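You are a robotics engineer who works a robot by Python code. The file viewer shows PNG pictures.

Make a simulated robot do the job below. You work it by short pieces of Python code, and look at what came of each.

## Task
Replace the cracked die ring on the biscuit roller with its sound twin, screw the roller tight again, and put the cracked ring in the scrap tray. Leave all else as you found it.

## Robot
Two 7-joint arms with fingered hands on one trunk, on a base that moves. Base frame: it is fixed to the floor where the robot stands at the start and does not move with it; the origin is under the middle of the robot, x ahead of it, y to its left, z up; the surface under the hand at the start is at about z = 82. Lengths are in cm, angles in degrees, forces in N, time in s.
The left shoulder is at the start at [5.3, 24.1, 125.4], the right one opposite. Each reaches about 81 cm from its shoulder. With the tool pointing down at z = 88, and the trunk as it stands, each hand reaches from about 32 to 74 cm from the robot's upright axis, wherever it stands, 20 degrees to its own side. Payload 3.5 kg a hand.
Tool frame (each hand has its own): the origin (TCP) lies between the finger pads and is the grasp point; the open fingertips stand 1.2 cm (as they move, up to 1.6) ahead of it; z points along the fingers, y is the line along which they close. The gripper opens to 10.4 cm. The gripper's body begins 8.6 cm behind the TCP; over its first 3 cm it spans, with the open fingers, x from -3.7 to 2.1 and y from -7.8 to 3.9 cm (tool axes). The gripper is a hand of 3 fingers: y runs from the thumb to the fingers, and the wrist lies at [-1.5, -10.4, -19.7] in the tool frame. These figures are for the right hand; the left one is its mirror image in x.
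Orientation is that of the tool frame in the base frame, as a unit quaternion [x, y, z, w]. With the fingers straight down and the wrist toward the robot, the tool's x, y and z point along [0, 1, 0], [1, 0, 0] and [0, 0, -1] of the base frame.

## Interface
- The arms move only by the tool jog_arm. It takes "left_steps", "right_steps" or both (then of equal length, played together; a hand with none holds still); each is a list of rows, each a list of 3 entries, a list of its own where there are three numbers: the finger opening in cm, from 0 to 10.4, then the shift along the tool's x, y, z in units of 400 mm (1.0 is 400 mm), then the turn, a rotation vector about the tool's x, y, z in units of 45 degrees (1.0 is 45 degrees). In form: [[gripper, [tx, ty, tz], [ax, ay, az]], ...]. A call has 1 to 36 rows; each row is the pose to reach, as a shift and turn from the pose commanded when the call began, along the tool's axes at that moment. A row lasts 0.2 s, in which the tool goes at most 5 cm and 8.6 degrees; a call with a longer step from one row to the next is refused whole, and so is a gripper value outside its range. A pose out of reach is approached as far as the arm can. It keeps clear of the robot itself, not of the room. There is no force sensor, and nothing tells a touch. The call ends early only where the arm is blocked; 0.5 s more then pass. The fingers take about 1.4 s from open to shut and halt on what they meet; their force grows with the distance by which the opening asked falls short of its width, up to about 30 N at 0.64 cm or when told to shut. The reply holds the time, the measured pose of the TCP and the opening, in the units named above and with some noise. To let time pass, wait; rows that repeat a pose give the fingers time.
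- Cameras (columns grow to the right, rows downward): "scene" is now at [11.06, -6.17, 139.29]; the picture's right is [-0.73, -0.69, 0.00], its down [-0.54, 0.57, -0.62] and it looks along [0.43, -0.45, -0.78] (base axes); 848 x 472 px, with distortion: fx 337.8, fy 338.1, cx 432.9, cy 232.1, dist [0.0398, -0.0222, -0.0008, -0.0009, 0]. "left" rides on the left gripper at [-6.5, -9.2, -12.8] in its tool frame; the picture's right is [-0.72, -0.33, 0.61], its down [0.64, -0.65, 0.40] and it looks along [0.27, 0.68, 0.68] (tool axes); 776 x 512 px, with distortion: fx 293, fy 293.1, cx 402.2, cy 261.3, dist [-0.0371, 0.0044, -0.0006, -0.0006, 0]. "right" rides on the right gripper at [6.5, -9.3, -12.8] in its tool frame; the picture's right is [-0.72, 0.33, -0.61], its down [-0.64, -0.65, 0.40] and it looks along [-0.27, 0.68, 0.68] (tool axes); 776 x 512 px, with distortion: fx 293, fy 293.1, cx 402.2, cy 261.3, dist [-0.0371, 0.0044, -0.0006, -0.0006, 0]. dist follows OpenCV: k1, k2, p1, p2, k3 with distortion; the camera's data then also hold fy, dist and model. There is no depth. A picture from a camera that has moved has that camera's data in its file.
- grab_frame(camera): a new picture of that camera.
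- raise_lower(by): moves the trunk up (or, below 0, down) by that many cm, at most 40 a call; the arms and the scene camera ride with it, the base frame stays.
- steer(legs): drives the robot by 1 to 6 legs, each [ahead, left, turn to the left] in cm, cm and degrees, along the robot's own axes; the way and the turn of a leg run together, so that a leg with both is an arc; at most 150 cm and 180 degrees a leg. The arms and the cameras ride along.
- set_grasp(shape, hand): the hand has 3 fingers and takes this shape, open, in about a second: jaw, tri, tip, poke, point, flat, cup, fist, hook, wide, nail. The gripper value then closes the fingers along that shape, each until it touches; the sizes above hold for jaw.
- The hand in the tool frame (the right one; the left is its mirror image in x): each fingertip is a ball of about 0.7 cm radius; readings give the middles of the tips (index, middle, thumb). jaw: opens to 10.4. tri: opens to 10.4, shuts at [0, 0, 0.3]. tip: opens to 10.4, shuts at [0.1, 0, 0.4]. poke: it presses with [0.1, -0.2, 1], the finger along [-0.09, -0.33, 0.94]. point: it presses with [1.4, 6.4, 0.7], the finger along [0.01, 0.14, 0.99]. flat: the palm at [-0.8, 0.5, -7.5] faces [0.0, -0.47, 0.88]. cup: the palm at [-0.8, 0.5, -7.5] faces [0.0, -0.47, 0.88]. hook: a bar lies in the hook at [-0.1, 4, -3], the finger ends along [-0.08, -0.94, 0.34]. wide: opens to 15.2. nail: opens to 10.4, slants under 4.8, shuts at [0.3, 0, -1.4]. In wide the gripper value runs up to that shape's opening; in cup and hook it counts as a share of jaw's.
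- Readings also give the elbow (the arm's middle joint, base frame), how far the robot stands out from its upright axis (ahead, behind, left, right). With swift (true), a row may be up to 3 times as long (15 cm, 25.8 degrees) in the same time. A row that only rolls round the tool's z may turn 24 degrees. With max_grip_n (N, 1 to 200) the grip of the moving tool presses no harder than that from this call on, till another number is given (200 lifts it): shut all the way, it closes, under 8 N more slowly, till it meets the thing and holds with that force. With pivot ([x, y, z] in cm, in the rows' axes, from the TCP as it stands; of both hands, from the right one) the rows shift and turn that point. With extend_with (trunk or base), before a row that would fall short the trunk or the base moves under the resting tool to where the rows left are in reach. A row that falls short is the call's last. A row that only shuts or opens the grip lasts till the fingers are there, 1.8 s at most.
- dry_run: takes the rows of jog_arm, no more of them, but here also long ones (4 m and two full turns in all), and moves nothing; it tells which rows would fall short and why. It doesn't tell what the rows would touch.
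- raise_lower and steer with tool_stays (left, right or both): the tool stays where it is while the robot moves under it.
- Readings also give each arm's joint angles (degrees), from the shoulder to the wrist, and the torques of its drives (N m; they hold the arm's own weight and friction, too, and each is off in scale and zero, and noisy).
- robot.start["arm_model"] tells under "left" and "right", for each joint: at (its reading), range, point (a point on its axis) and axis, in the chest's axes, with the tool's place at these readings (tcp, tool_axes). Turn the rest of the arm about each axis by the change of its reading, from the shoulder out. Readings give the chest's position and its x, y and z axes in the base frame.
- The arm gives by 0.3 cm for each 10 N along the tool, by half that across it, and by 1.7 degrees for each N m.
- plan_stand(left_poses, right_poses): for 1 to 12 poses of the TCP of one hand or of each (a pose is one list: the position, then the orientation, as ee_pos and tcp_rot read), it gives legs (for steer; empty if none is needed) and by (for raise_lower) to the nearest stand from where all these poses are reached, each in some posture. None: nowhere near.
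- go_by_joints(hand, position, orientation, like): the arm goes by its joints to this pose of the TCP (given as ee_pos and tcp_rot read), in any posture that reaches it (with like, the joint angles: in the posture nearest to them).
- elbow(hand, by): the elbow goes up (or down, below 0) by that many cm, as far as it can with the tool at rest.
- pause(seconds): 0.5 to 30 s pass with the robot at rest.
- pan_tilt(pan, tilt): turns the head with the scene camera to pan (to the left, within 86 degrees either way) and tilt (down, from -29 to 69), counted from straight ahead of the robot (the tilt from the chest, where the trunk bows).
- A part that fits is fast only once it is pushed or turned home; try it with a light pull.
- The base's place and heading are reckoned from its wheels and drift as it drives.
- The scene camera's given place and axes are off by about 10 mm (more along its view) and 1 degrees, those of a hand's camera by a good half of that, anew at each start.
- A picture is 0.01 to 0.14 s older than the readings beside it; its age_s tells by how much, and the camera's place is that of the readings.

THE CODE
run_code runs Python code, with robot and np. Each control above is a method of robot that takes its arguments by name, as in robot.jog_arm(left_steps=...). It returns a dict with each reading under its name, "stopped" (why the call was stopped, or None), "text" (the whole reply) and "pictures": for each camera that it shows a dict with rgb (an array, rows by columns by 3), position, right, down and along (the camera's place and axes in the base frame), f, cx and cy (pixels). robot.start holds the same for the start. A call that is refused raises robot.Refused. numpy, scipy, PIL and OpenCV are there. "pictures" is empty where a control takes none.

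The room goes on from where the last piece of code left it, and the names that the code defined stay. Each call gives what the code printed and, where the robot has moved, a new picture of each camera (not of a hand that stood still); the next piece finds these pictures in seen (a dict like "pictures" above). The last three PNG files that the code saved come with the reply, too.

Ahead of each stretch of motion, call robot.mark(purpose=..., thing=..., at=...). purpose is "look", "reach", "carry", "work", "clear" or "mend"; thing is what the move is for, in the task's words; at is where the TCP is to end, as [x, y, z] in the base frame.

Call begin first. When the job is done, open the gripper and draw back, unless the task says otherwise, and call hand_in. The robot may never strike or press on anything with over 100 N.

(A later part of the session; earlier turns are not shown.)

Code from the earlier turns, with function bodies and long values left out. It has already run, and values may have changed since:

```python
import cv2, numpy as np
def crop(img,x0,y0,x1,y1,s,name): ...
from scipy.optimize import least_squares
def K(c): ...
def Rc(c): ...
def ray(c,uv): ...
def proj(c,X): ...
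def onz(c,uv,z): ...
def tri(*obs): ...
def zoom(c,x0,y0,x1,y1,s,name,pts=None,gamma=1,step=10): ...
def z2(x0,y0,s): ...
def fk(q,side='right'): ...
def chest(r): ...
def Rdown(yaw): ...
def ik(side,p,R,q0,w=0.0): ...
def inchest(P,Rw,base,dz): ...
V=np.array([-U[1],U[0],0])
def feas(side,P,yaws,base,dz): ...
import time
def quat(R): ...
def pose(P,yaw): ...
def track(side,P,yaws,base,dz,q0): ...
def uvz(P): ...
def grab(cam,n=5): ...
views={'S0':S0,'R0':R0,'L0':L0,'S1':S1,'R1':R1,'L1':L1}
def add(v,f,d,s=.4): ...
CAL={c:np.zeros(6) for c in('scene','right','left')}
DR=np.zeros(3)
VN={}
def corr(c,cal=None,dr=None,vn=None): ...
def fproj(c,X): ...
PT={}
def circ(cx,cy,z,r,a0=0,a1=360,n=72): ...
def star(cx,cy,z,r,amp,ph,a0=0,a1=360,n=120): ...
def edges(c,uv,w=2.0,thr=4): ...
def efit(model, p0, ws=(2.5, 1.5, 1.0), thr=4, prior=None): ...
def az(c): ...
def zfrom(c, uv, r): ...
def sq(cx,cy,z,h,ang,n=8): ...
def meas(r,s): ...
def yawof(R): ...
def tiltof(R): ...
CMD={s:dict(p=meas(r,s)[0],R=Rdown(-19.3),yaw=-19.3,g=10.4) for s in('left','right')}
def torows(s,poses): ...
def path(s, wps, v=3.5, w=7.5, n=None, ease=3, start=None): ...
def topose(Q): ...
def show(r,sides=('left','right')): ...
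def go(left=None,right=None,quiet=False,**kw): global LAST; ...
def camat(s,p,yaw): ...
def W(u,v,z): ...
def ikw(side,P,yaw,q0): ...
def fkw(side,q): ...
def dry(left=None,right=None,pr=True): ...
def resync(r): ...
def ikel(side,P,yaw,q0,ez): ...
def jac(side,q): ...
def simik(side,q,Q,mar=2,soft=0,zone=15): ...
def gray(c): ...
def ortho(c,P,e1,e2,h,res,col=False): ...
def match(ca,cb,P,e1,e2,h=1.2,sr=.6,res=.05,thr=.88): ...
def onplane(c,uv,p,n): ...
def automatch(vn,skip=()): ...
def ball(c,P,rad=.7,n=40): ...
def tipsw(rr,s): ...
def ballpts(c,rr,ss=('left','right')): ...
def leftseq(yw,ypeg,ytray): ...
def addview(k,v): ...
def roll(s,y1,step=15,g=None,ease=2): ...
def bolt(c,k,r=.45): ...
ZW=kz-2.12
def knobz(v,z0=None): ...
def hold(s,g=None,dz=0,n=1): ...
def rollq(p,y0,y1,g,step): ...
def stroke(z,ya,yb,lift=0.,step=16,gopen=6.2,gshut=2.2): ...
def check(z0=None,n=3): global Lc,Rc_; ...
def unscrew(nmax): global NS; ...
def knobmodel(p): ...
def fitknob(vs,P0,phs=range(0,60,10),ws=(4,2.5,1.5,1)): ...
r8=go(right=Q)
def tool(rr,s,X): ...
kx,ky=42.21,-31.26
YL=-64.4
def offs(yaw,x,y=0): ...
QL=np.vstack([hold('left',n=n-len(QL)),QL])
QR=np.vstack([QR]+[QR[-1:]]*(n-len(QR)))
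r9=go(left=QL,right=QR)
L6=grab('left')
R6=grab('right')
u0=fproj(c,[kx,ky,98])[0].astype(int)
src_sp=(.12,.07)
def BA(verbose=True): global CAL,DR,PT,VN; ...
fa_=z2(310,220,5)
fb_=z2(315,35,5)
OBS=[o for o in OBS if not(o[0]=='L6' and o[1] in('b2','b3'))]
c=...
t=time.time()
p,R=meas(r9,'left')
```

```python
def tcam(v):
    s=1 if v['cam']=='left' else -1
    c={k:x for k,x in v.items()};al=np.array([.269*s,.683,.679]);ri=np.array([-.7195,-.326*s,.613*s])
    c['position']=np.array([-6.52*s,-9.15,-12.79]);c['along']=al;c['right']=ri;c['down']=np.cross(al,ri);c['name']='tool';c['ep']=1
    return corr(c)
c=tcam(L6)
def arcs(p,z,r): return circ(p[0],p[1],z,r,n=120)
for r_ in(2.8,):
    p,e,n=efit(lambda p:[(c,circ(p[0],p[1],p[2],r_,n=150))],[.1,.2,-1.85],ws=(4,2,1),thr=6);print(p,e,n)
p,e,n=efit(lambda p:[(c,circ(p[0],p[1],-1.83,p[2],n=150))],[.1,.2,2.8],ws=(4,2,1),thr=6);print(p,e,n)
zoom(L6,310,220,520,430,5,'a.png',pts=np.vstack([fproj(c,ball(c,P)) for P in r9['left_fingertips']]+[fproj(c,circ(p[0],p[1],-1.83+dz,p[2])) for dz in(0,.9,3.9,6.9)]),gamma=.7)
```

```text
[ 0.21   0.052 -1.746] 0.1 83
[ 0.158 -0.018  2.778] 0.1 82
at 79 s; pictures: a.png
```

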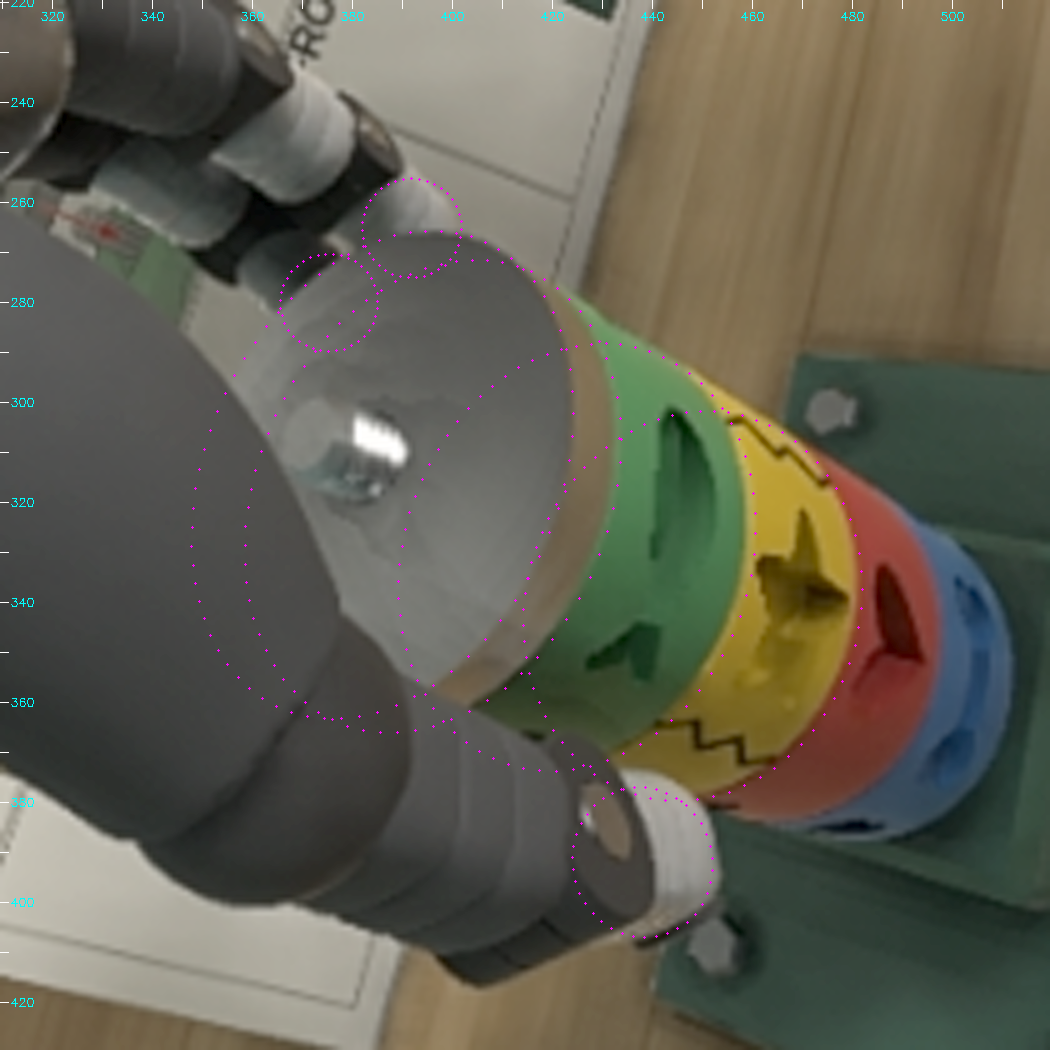

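```python
robot.mark(purpose="reach",thing="green die ring",at=CMD['left']['p'].tolist())
r10=go(left=hold('left',g=4.2),max_grip_n=22)
L7=grab('left');R7=grab('right')
def washer_tool(v,p0=(.15,.05,-1.8)):
    c=tcam(v);return efit(lambda p:[(c,circ(p[0],p[1],p[2],2.79,n=150))],p0,ws=(4,2,1),thr=6)
print(washer_tool(L7))
zoom(L7,310,220,520,430,5,'a.png',gamma=.7);zoom(R7,340,35,480,200,6,'b.png',gamma=.7)
```

```text
t 80.7 stopped None base [-0.84, -17.98, -19.3] chest [2.46, -18.75, 125.7]
left [ 42.04 -31.27  97.94] d [-0.08   0.033 -0.11 ] yaw -64.46 tilt [0. 0.] gap 4.63 tips [[-0.54, 3.13, 0.44], [1.1, 3.15, 0.3], [0.01, -3.4, 0.33]] 
   q [49.5, 19.8, -51.3, 112.6, 39.4, -84.5, 19.6] tq [11.37, -2.27, 5.04, 2.58, -0.31, 0.98, -0.1] elbow uvz [ 32.1  15.5 105.8]
(array([ 0.175,  0.025, -1.83 ]), np.float64(0.11), 83)
at 81 s; pictures: scene, left, a.png, b.png
```

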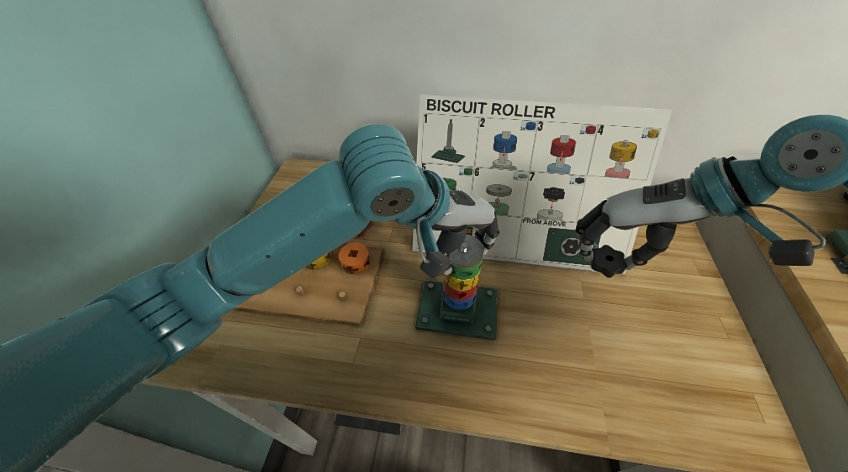

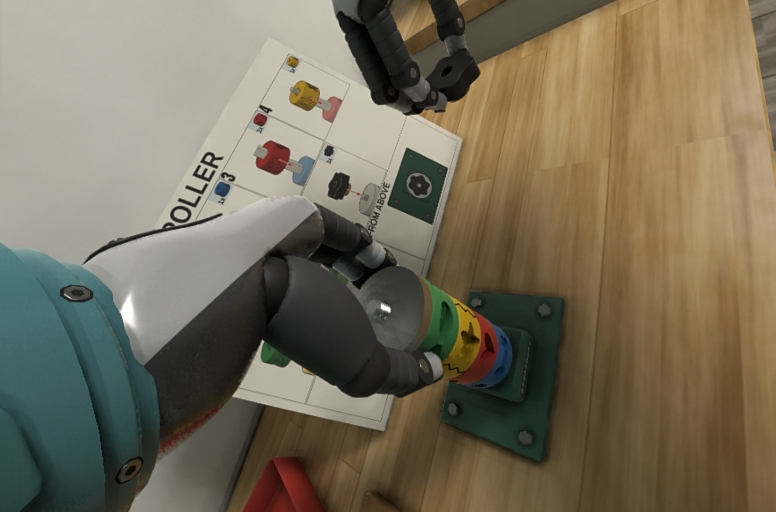

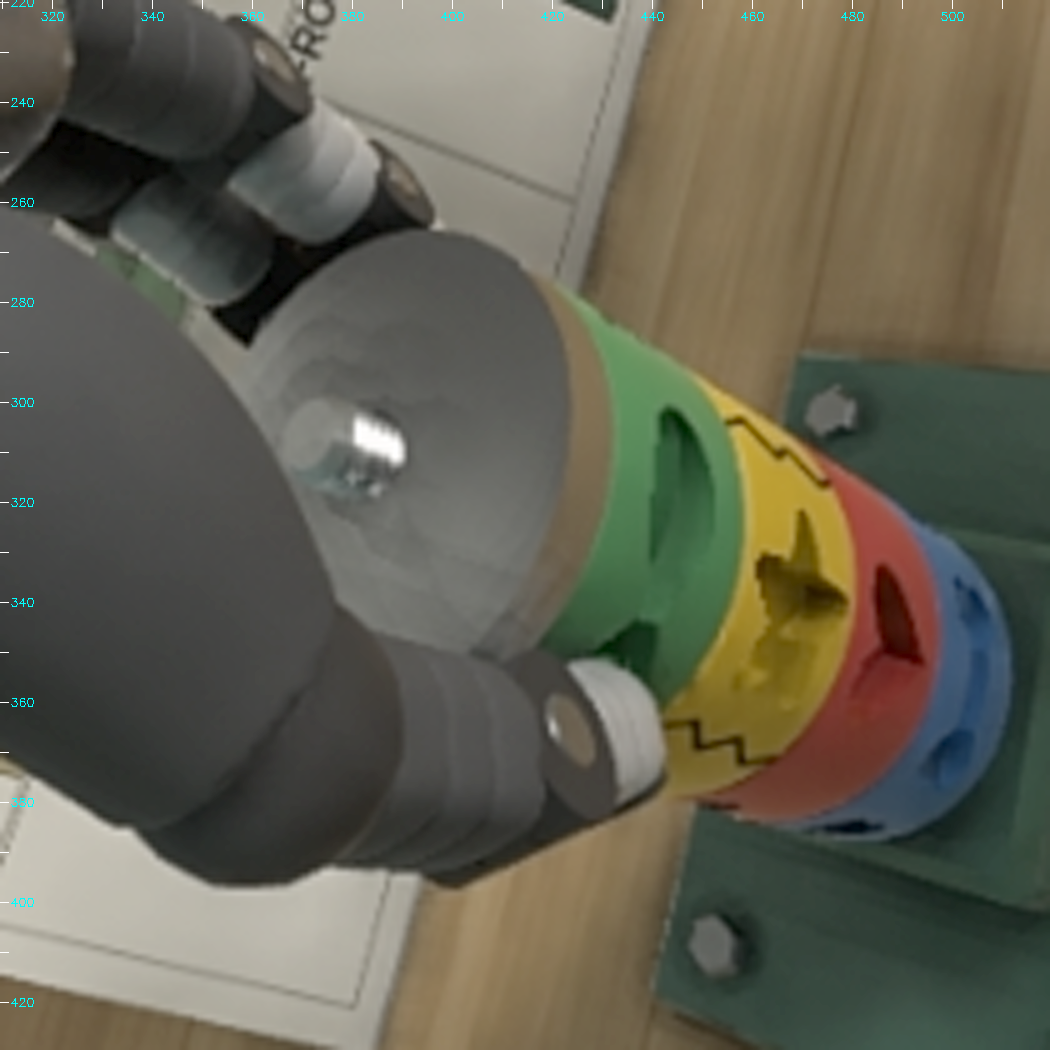

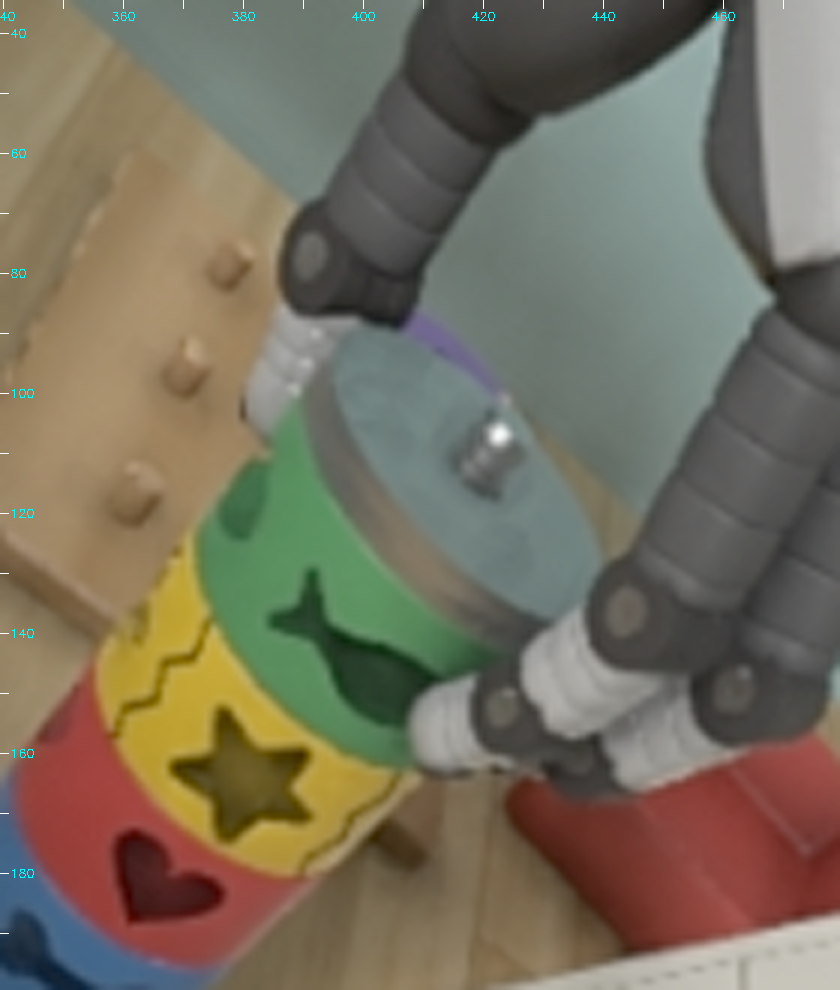

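```python
G0=CMD['left']['p'].copy()
robot.mark(purpose="carry",thing="green die ring with washer off the shaft",at=[G0[0],G0[1],104])
Q=path('left',[[G0[0],G0[1],104,YL,4.2]],v=.7,ease=3)
r11=go(left=Q)
L8=grab('left');R8=grab('right')
print(washer_tool(L8))
zoom(L8,310,220,520,430,5,'a.png',gamma=.7);zoom(R8,350,10,500,190,6,'b.png',gamma=.7)
```

```text
t 83.4 stopped None base [-0.84, -17.98, -19.3] chest [2.48, -18.76, 125.7]
left [ 42.29 -31.29 104.09] d [0.17  0.013 0.09 ] yaw -64.46 tilt [0.11 0.03] gap 4.61 tips [[-0.54, 3.13, 0.44], [1.07, 3.06, 0.39], [0.01, -3.4, 0.33]] 
   q [56.4, 17.6, -47.7, 114.2, 45.0, -92.6, 21.7] tq [12.16, -1.93, 5.46, 2.51, -0.22, 0.75, 0.03] elbow uvz [ 34.7  14.  108.5]
(array([ 0.267,  0.112, -1.707]), np.float64(0.1), 86)
at 83 s; pictures: scene, left, a.png, b.png
```

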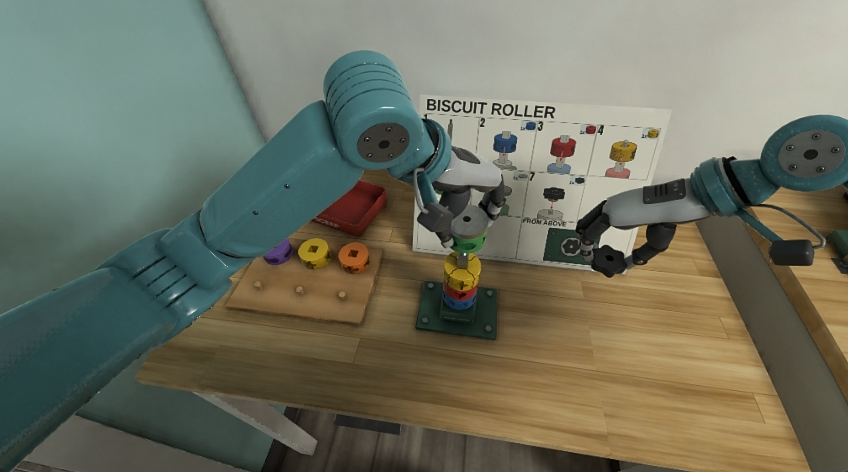

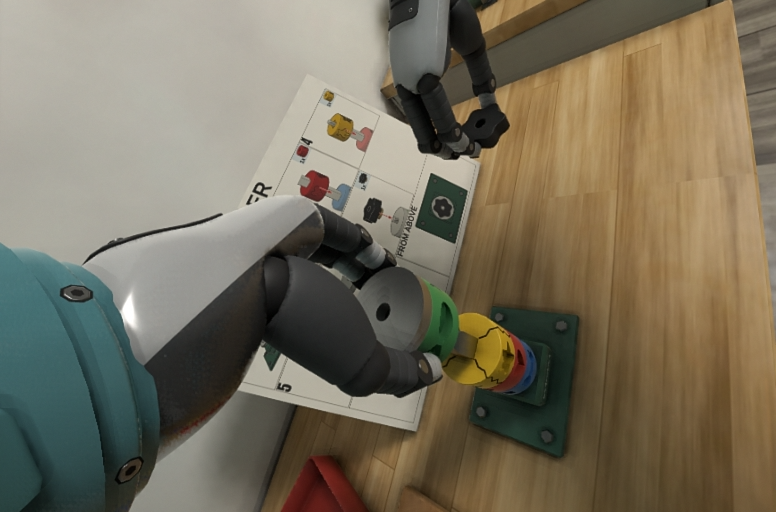

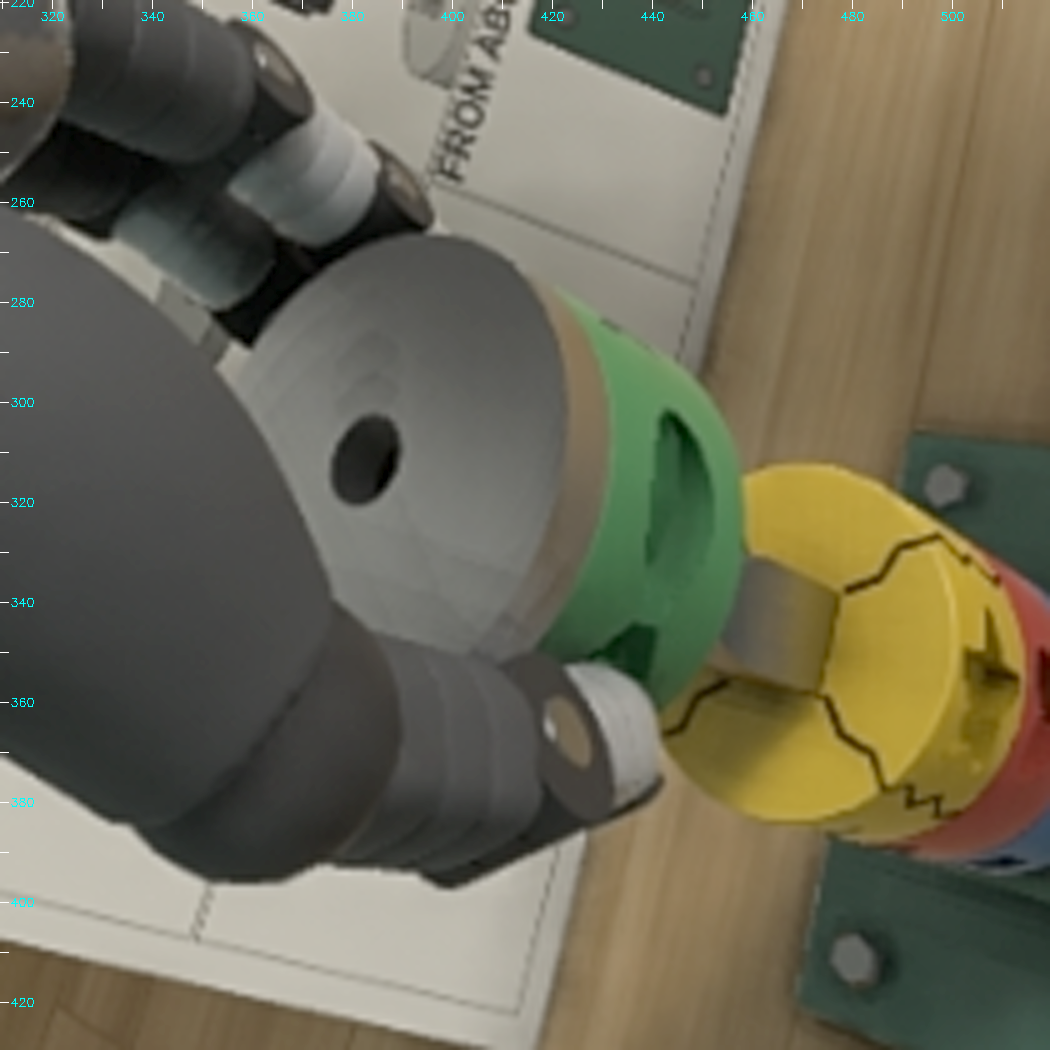

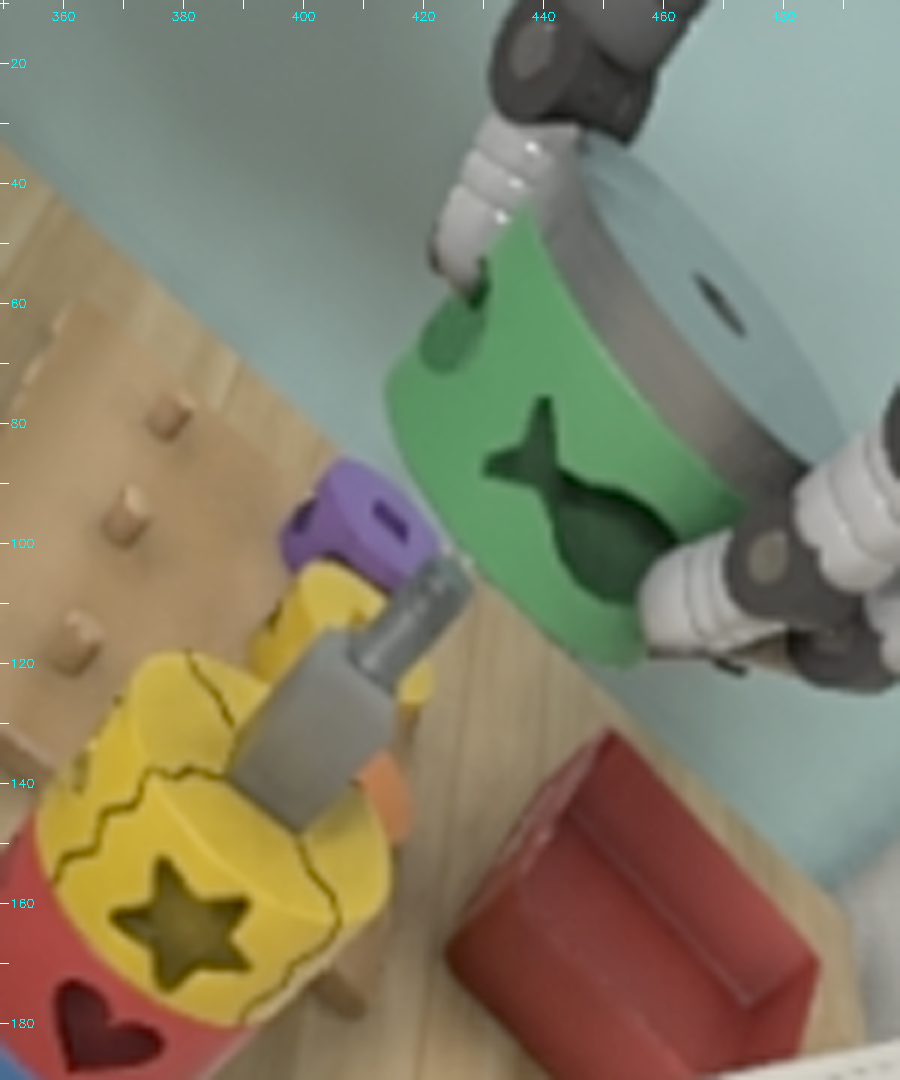

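```python
o=simik('right',r8['right_joint angles'],QR,2);print('right pred',o[-1][0].round(0),'act',r9['right_joint angles'])
o=simik('left',r10['left_joint angles'],Q,2);print('left pred',o[-1][0].round(0),'act',r11['left_joint angles'])
GT=np.array([.22,.07,-1.77])
def tcpfor(P,off,yaw): return np.array(P[:2])-offs(yaw,off[0],off[1])
for yp in(-64.4,-80):
    t3=tcpfor(PT['p3'],GT,yp)
    Qc=path('left',[[44.5,-24,103.5,YL,4.2],[47.8,-13,97,yp,4.2],[*t3,91.2,yp,4.2]],v=2.2,ease=4)
    o=simik('left',r11['left_joint angles'],np.vstack([Qc,[[*t3,85.3,yp,4.2]]]),6);print(len(Qc),[float(round(e@V,1)) for _,e in o],o[-1][0].round(0))
```

```text
right pred [ 82.  56. -85. 102. 102. -54. -36.] act [87.0, 56.5, -91.4, 102.5, 104.9, -51.1, -36.5]
left pred [ 56.  18. -48. 114.  45. -92.  22.] act [56.4, 17.6, -47.7, 114.2, 45.0, -92.6, 21.7]
16 [14.7, 15.6, 16.9, 18.7, 20.4, 22.1, 23.7, 25.1, 26.4, 27.6, 28.5, 29.2, 29.5, 29.6, 29.6, 29.6, 28.4] [ 21.  48. -33. 108.  55. -56. -11.]
16 [14.7, 15.6, 16.9, 18.7, 20.4, 22.1, 23.8, 25.3, 26.5, 27.5, 28.3, 28.9, 29.2, 29.3, 29.2, 29.2, 28.0] [ 25.  47. -34. 102.  69. -61. -34.]
at 83 s; pictures: none, as the robot has not moved
```

```python
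t3=tcpfor(PT['p3'],GT,YL)
robot.mark(purpose="carry",thing="green die ring with washer to a free peg",at=[t3[0],t3[1],85.3])
r12=robot.elbow(hand='left',by=-3);show(r12,['left'])
Qc=path('left',[[44.5,-24,103.2,YL,4.2],[47.6,-13,96.5,YL,4.2],[*t3,91.2,YL,4.2]],v=2.2,ease=4)
o=simik('left',r12['left_joint angles'],Qc,8);ev=[float(round(e@V,1)) for _,e in o];print(ev)
if max(ev)<28.3 and not r12['stopped']:
    r13=go(left=Qc);print(r13['stands out'])
    L9=grab('left');print(washer_tool(L9))
    c=corr(L9);zoom(L9,310,220,560,470,4,'a.png',gamma=.7,pts=fproj(c,np.array([PT[k] for k in('p1','p2','p3','ora','yel')])))
```

```text
t 84.1 stopped None base [-0.84, -17.98, -19.3] chest [2.47, -18.79, 125.79]
left [ 42.18 -31.36 104.01] d [ 0.06  -0.057  0.01 ] yaw -64.46 tilt [-0.11 -0.03] gap 4.61 tips [[-0.54, 3.13, 0.44], [1.07, 3.06, 0.39], [0.01, -3.4, 0.33]] 
   q [50.2, 12.0, -40.6, 114.0, 39.4, -97.8, 15.2] tq [11.77, -2.11, 4.3, 3.26, -0.31, 0.84, -0.09] elbow uvz [ 33.1  11.6 106. ]
[12.0, 12.9, 14.2, 16.0, 17.7, 19.4, 21.0, 22.5, 23.8, 24.9, 25.7, 26.1, 26.3, 26.3, 26.2]
t 87.5 stopped None base [-0.84, -17.98, -19.3] chest [2.46, -18.76, 125.79]
left [ 47.96 -10.98  91.2 ] d [0.067 0.078 0.   ] yaw -64.46 tilt [0. 0.] gap 4.61 tips [[-0.54, 3.13, 0.44], [1.07, 3.06, 0.39], [0.01, -3.4, 0.33]] 
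   q [19.0, 41.1, -18.5, 115.2, 54.6, -73.4, -13.3] tq [8.59, 3.97, 5.13, 3.67, 0.16, 0.91, -0.07] elbow uvz [ 18.7  26.3 103.5]
[51.2, 24.0, 50.8, 54.1]
(array([ 0.266,  0.18 , -1.667]), np.float64(0.1), 84)
at 87 s; pictures: scene, left, a.png
```

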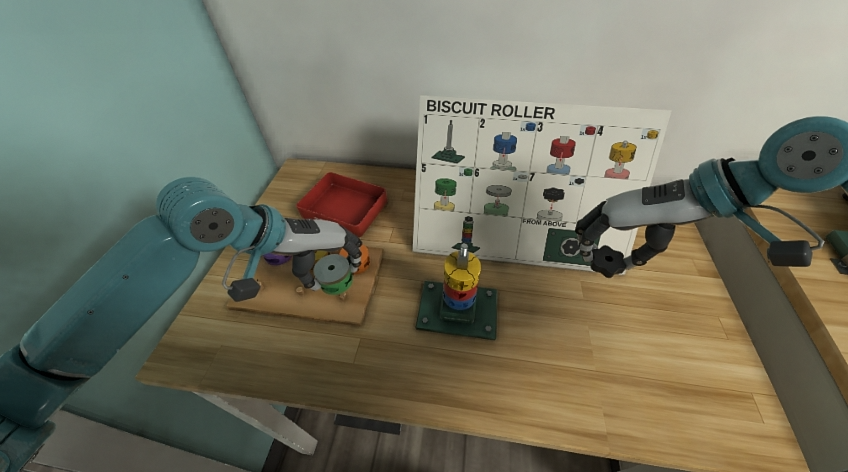

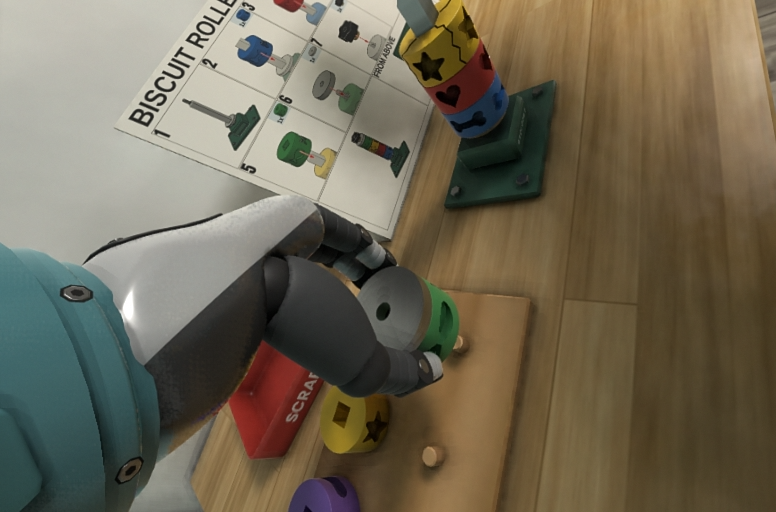

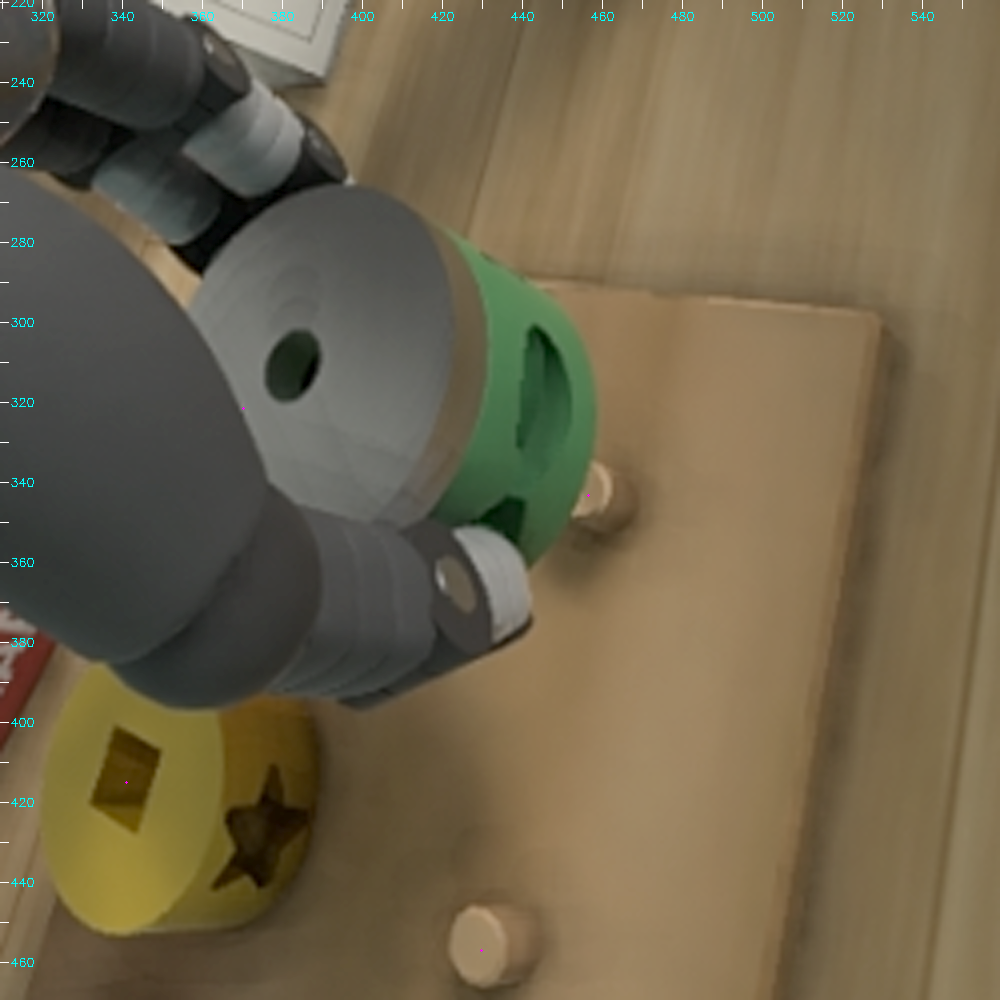

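```python
c=tcam(L9);zp=91.2-84.48
P2t=tool(r13,'left',PT['p2']);P3t=tool(r13,'left',PT['p3']);Yt=tool(r13,'left',PT['yel']);print(P3t,P2t,Yt)
p2,e,n=efit(lambda p:[(c,circ(p[0],p[1],zp,p[2],n=50))],[P2t[0],P2t[1],.6],ws=(3,2,1),thr=4);print('p2',p2,e,n)
p3,e,n=efit(lambda p:[(c,circ(p[0],p[1],zp,p2[2],130,320,n=40))],[P3t[0],P3t[1]],ws=(2,1.5,1),thr=4);print('p3',p3,e,n,np.linalg.norm(p3-p2[:2]),np.linalg.norm(PT['p2']-PT['p3']))
py,e,n=efit(lambda p:[(c,X) for X in sq(p[0],p[1],p[2],.8,p[3])+[circ(p[0],p[1],p[2],2.8)]],[*Yt,45],ws=(3,2,1));print('yel',py,e,n)
def washer_xy(v,z=-1.8):
    c=tcam(v)
    a=efit(lambda p:[(c,circ(p[0],p[1],z,p[2],n=150))],[.18,.05,2.79],ws=(3,2,1),thr=6)[0]
    b=efit(lambda p:[(c,circ(p[0],p[1],z,p[2],n=50))],[a[0],a[1],.52],ws=(2,1),thr=6)[0]
    g=efit(lambda p:[(c,circ(p[0],p[1],z+3.87,2.79,170,300,n=60))],[a[0],a[1]],ws=(3,2,1),thr=6)[0]
    return a,b,g
for v in(L7,L8,L9): print(washer_xy(v))
zoom(L9,400,300,500,480,6,'a.png',gamma=.8,pts=np.vstack([fproj(c,circ(*p3,zp,p2[2],n=30)),fproj(c,circ(*p2[:2],zp,p2[2],n=30)),fproj(c,circ(.19,.06,zp,.8,n=16))]))
```

```text
[0.126 0.111 6.718] [ 5.797 -5.459  6.709] [11.454  0.202  5.005]
p2 [ 5.847 -5.491  0.587] 0.11 50
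p3 [0.184 0.137] 0.08 28 7.983546742811205 7.948639600361436
yel [11.633  0.259  5.211 45.819] 0.2 84
(array([0.193, 0.05 , 2.797]), array([ 0.148, -0.053,  0.491]), array([0.244, 0.143]))
(array([0.211, 0.034, 2.768]), array([0.186, 0.018, 0.518]), array([0.236, 0.14 ]))
(array([0.188, 0.067, 2.759]), array([0.17 , 0.048, 0.516]), array([0.226, 0.153]))
at 87 s; pictures: a.png
```

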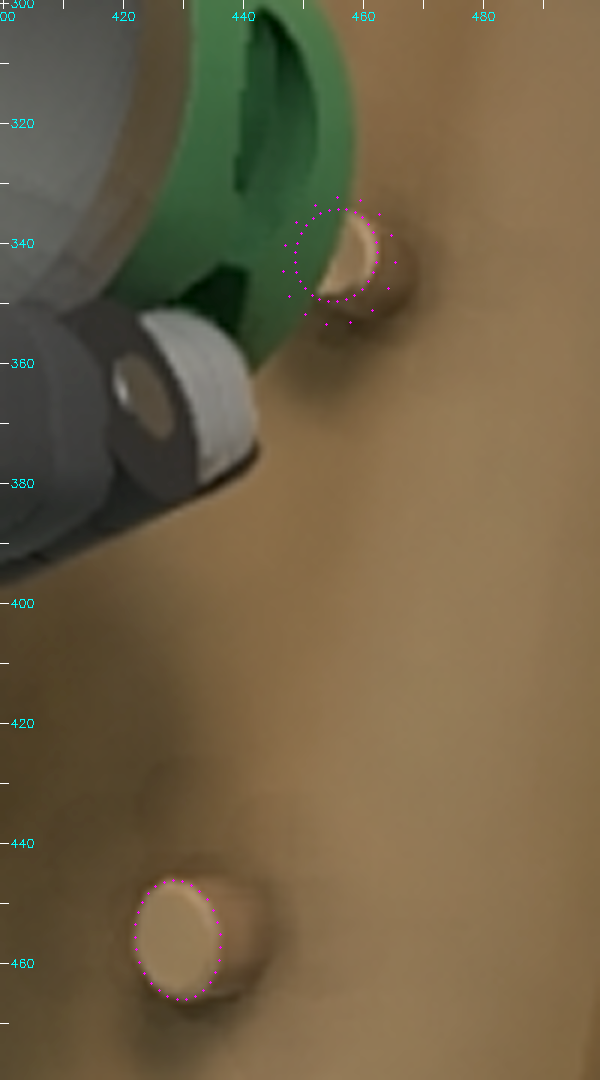

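```python
Q=path('left',[[*t3,87.2,YL,4.2],[*t3,85.25,YL,4.2]],v=[1.3,.55],ease=2)
r14=go(left=Q)
L10=grab('left');print(washer_xy(L10))
zoom(L10,310,220,560,470,4,'a.png',gamma=.7)
```

```text
t 89.4 stopped None base [-0.84, -17.98, -19.3] chest [2.47, -18.77, 125.79]
left [ 47.9  -11.14  85.1 ] d [ 0.007 -0.082 -0.15 ] yaw -64.46 tilt [0.2  0.16] gap 4.61 tips [[-0.54, 3.13, 0.44], [1.07, 3.06, 0.39], [0.01, -3.4, 0.33]] 
   q [14.9, 38.7, -21.1, 108.2, 51.5, -65.0, -18.8] tq [6.63, 4.49, 4.31, 4.26, 0.29, 0.64, 0.02] elbow uvz [ 16.9  25.2 102.1]
(array([0.162, 0.048, 2.768]), array([0.148, 0.044, 0.523]), array([0.231, 0.151]))
at 89 s; pictures: scene, left, a.png
```

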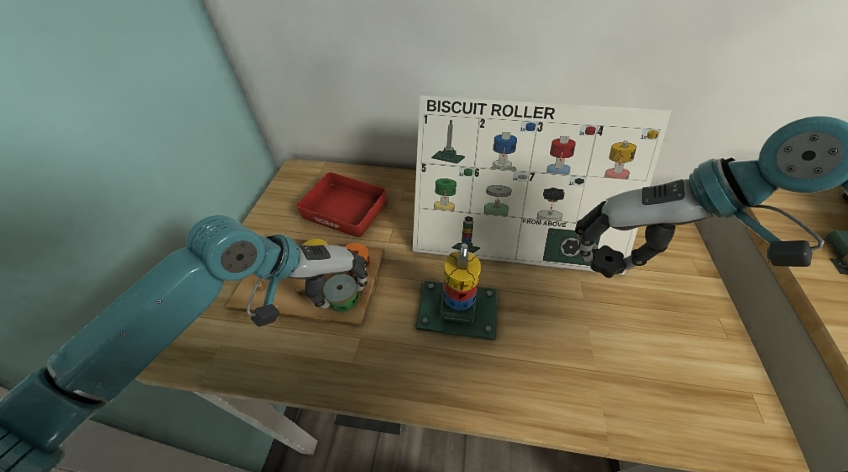

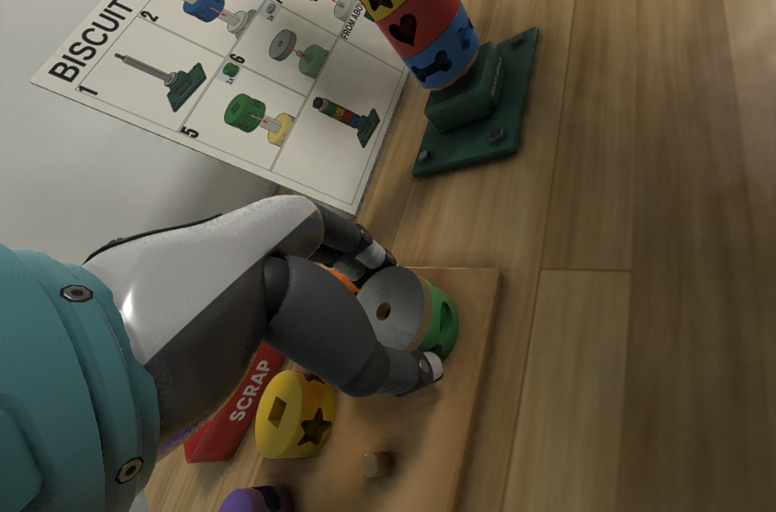

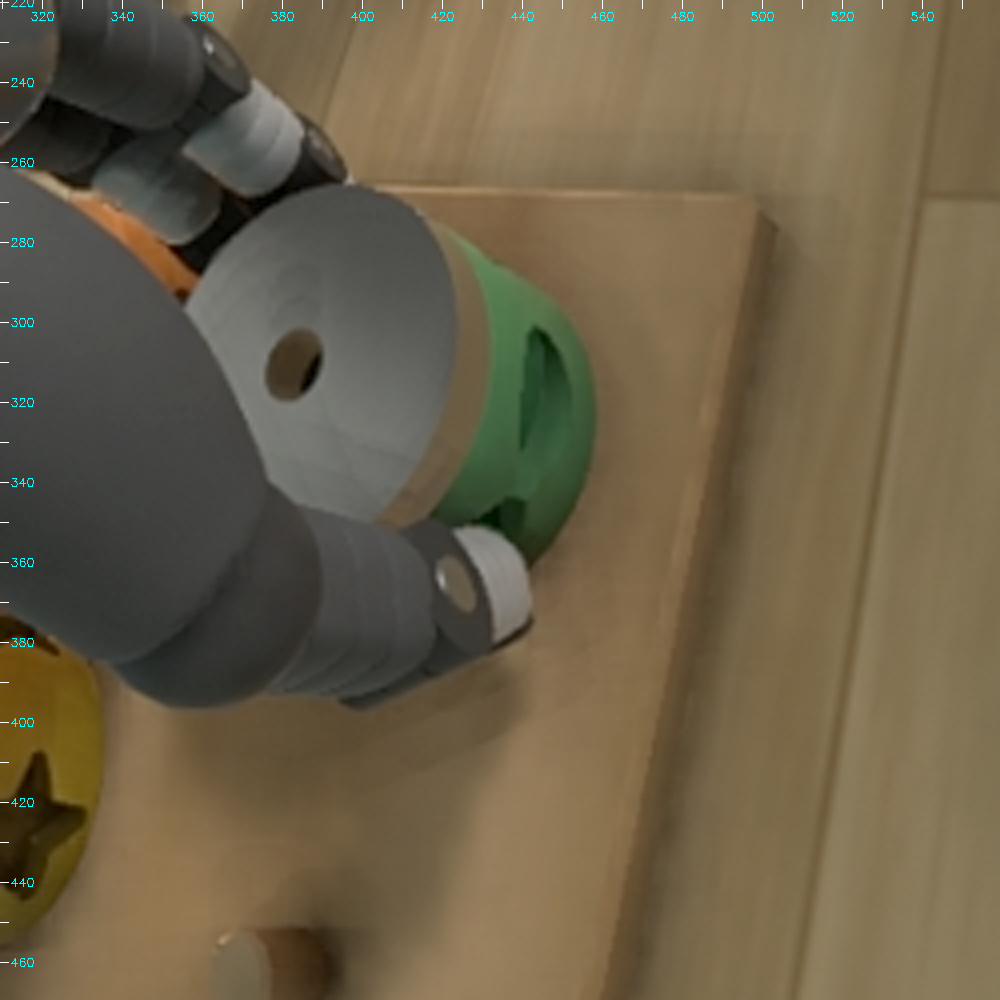

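```python
c=tcam(L10);c9=tcam(L9)
def ym(cc,x,y,z,a): return [(cc,X) for X in sq(x,y,z,.8,a)+[circ(x,y,z,2.78)]]
py2,e,n=efit(lambda p:ym(c,*p),[11.5,.2,-.9,45.5],ws=(4,2,1));print(py2,e,n)
py3,e,n=efit(lambda p:ym(c,*p)+ym(c9,p[0],p[1],p[2]+5.95,p[3]),py2,ws=(3,2,1));print(py3,e,n)
print(L10['position']-L9['position'])
Rr=grab('right');u0=fproj(corr(Rr),[*PT['p3'][:2],85])[0].astype(int);zoom(Rr,u0[0]-50,u0[1]-50,u0[0]+50,u0[1]+50,8,'a.png',gamma=.7)
```

```text
[11.636  0.151 -0.81  45.732] 0.18 99
[11.64   0.165 -0.802 45.402] 0.25 172
[-0.01  0.03 -5.99]
at 89 s; pictures: a.png
```

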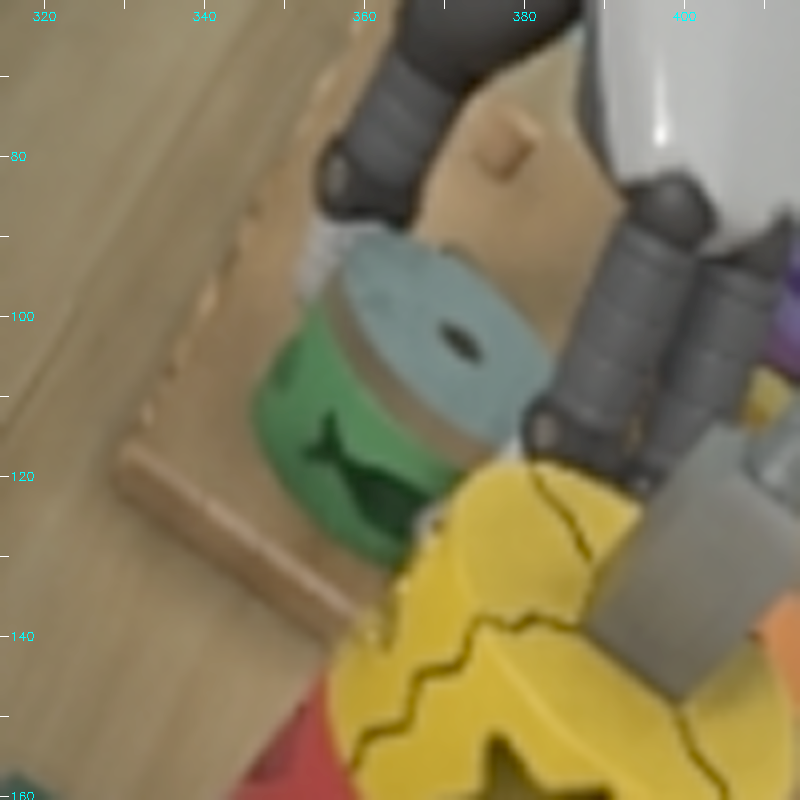

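```python
robot.mark(purpose="clear",thing="green die ring on its peg",at=[t3[0],t3[1],85.12])
r15=go(left=np.array([[*t3,85.12,YL,4.2],[*t3,85.12,YL,4.2],[*t3,85.12,YL,7.6]]),quiet=True)
L11=grab('left');print(washer_xy(L11))
robot.mark(purpose="reach",thing="cracked yellow die ring",at=[G0[0],G0[1],95.05])
Q=path('left',[[*t3,89.5,YL,7.6],[46,-19,99.5,YL,7.6],[G0[0]+.3,G0[1]+1.5,103.2,YL,7.6],[G0[0],G0[1],100.5,YL,7.6],[G0[0],G0[1],95.05,YL,7.6]],v=[2,3.5,3,1.6,1.6],ease=2)
o=simik('left',r15['left_joint angles'],Q,8);ev=[float(round(e@V,1)) for _,e in o];print(len(Q),ev)
if max(ev)<28.3:
    r16=go(left=Q)
    L12=grab('left');R12=grab('right')
    zoom(L12,310,220,520,430,5,'a.png',gamma=.7);zoom(R12,340,40,490,220,6,'b.png',gamma=.7)
```

```text
(array([0.258, 0.154, 2.81 ]), array([0.241, 0.151, 0.531]), array([0.274, 0.21 ]))
17 [25.4, 25.8, 26.1, 25.6, 24.5, 23.0, 21.1, 19.1, 16.9, 14.7, 12.6, 12.1, 12.1, 12.4, 12.7, 12.9, 13.0]
t 94.9 stopped None base [-0.84, -17.98, -19.3] chest [2.45, -18.77, 125.79]
left [ 42.24 -31.35  95.14] d [ 0.12  -0.047  0.09 ] yaw -64.46 tilt [0.2  0.16] gap 7.75 tips [[-0.66, 4.55, 0.32], [1.06, 4.49, 0.38], [0.02, -4.67, 0.26]] 
   q [39.9, 14.8, -44.5, 110.3, 32.3, -85.0, 10.7] tq [9.69, -1.04, 3.87, 3.62, -0.19, 0.76, 0.03] elbow uvz [ 29.1  12.9 102.5]
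at 95 s; pictures: scene, left, a.png, b.png
```

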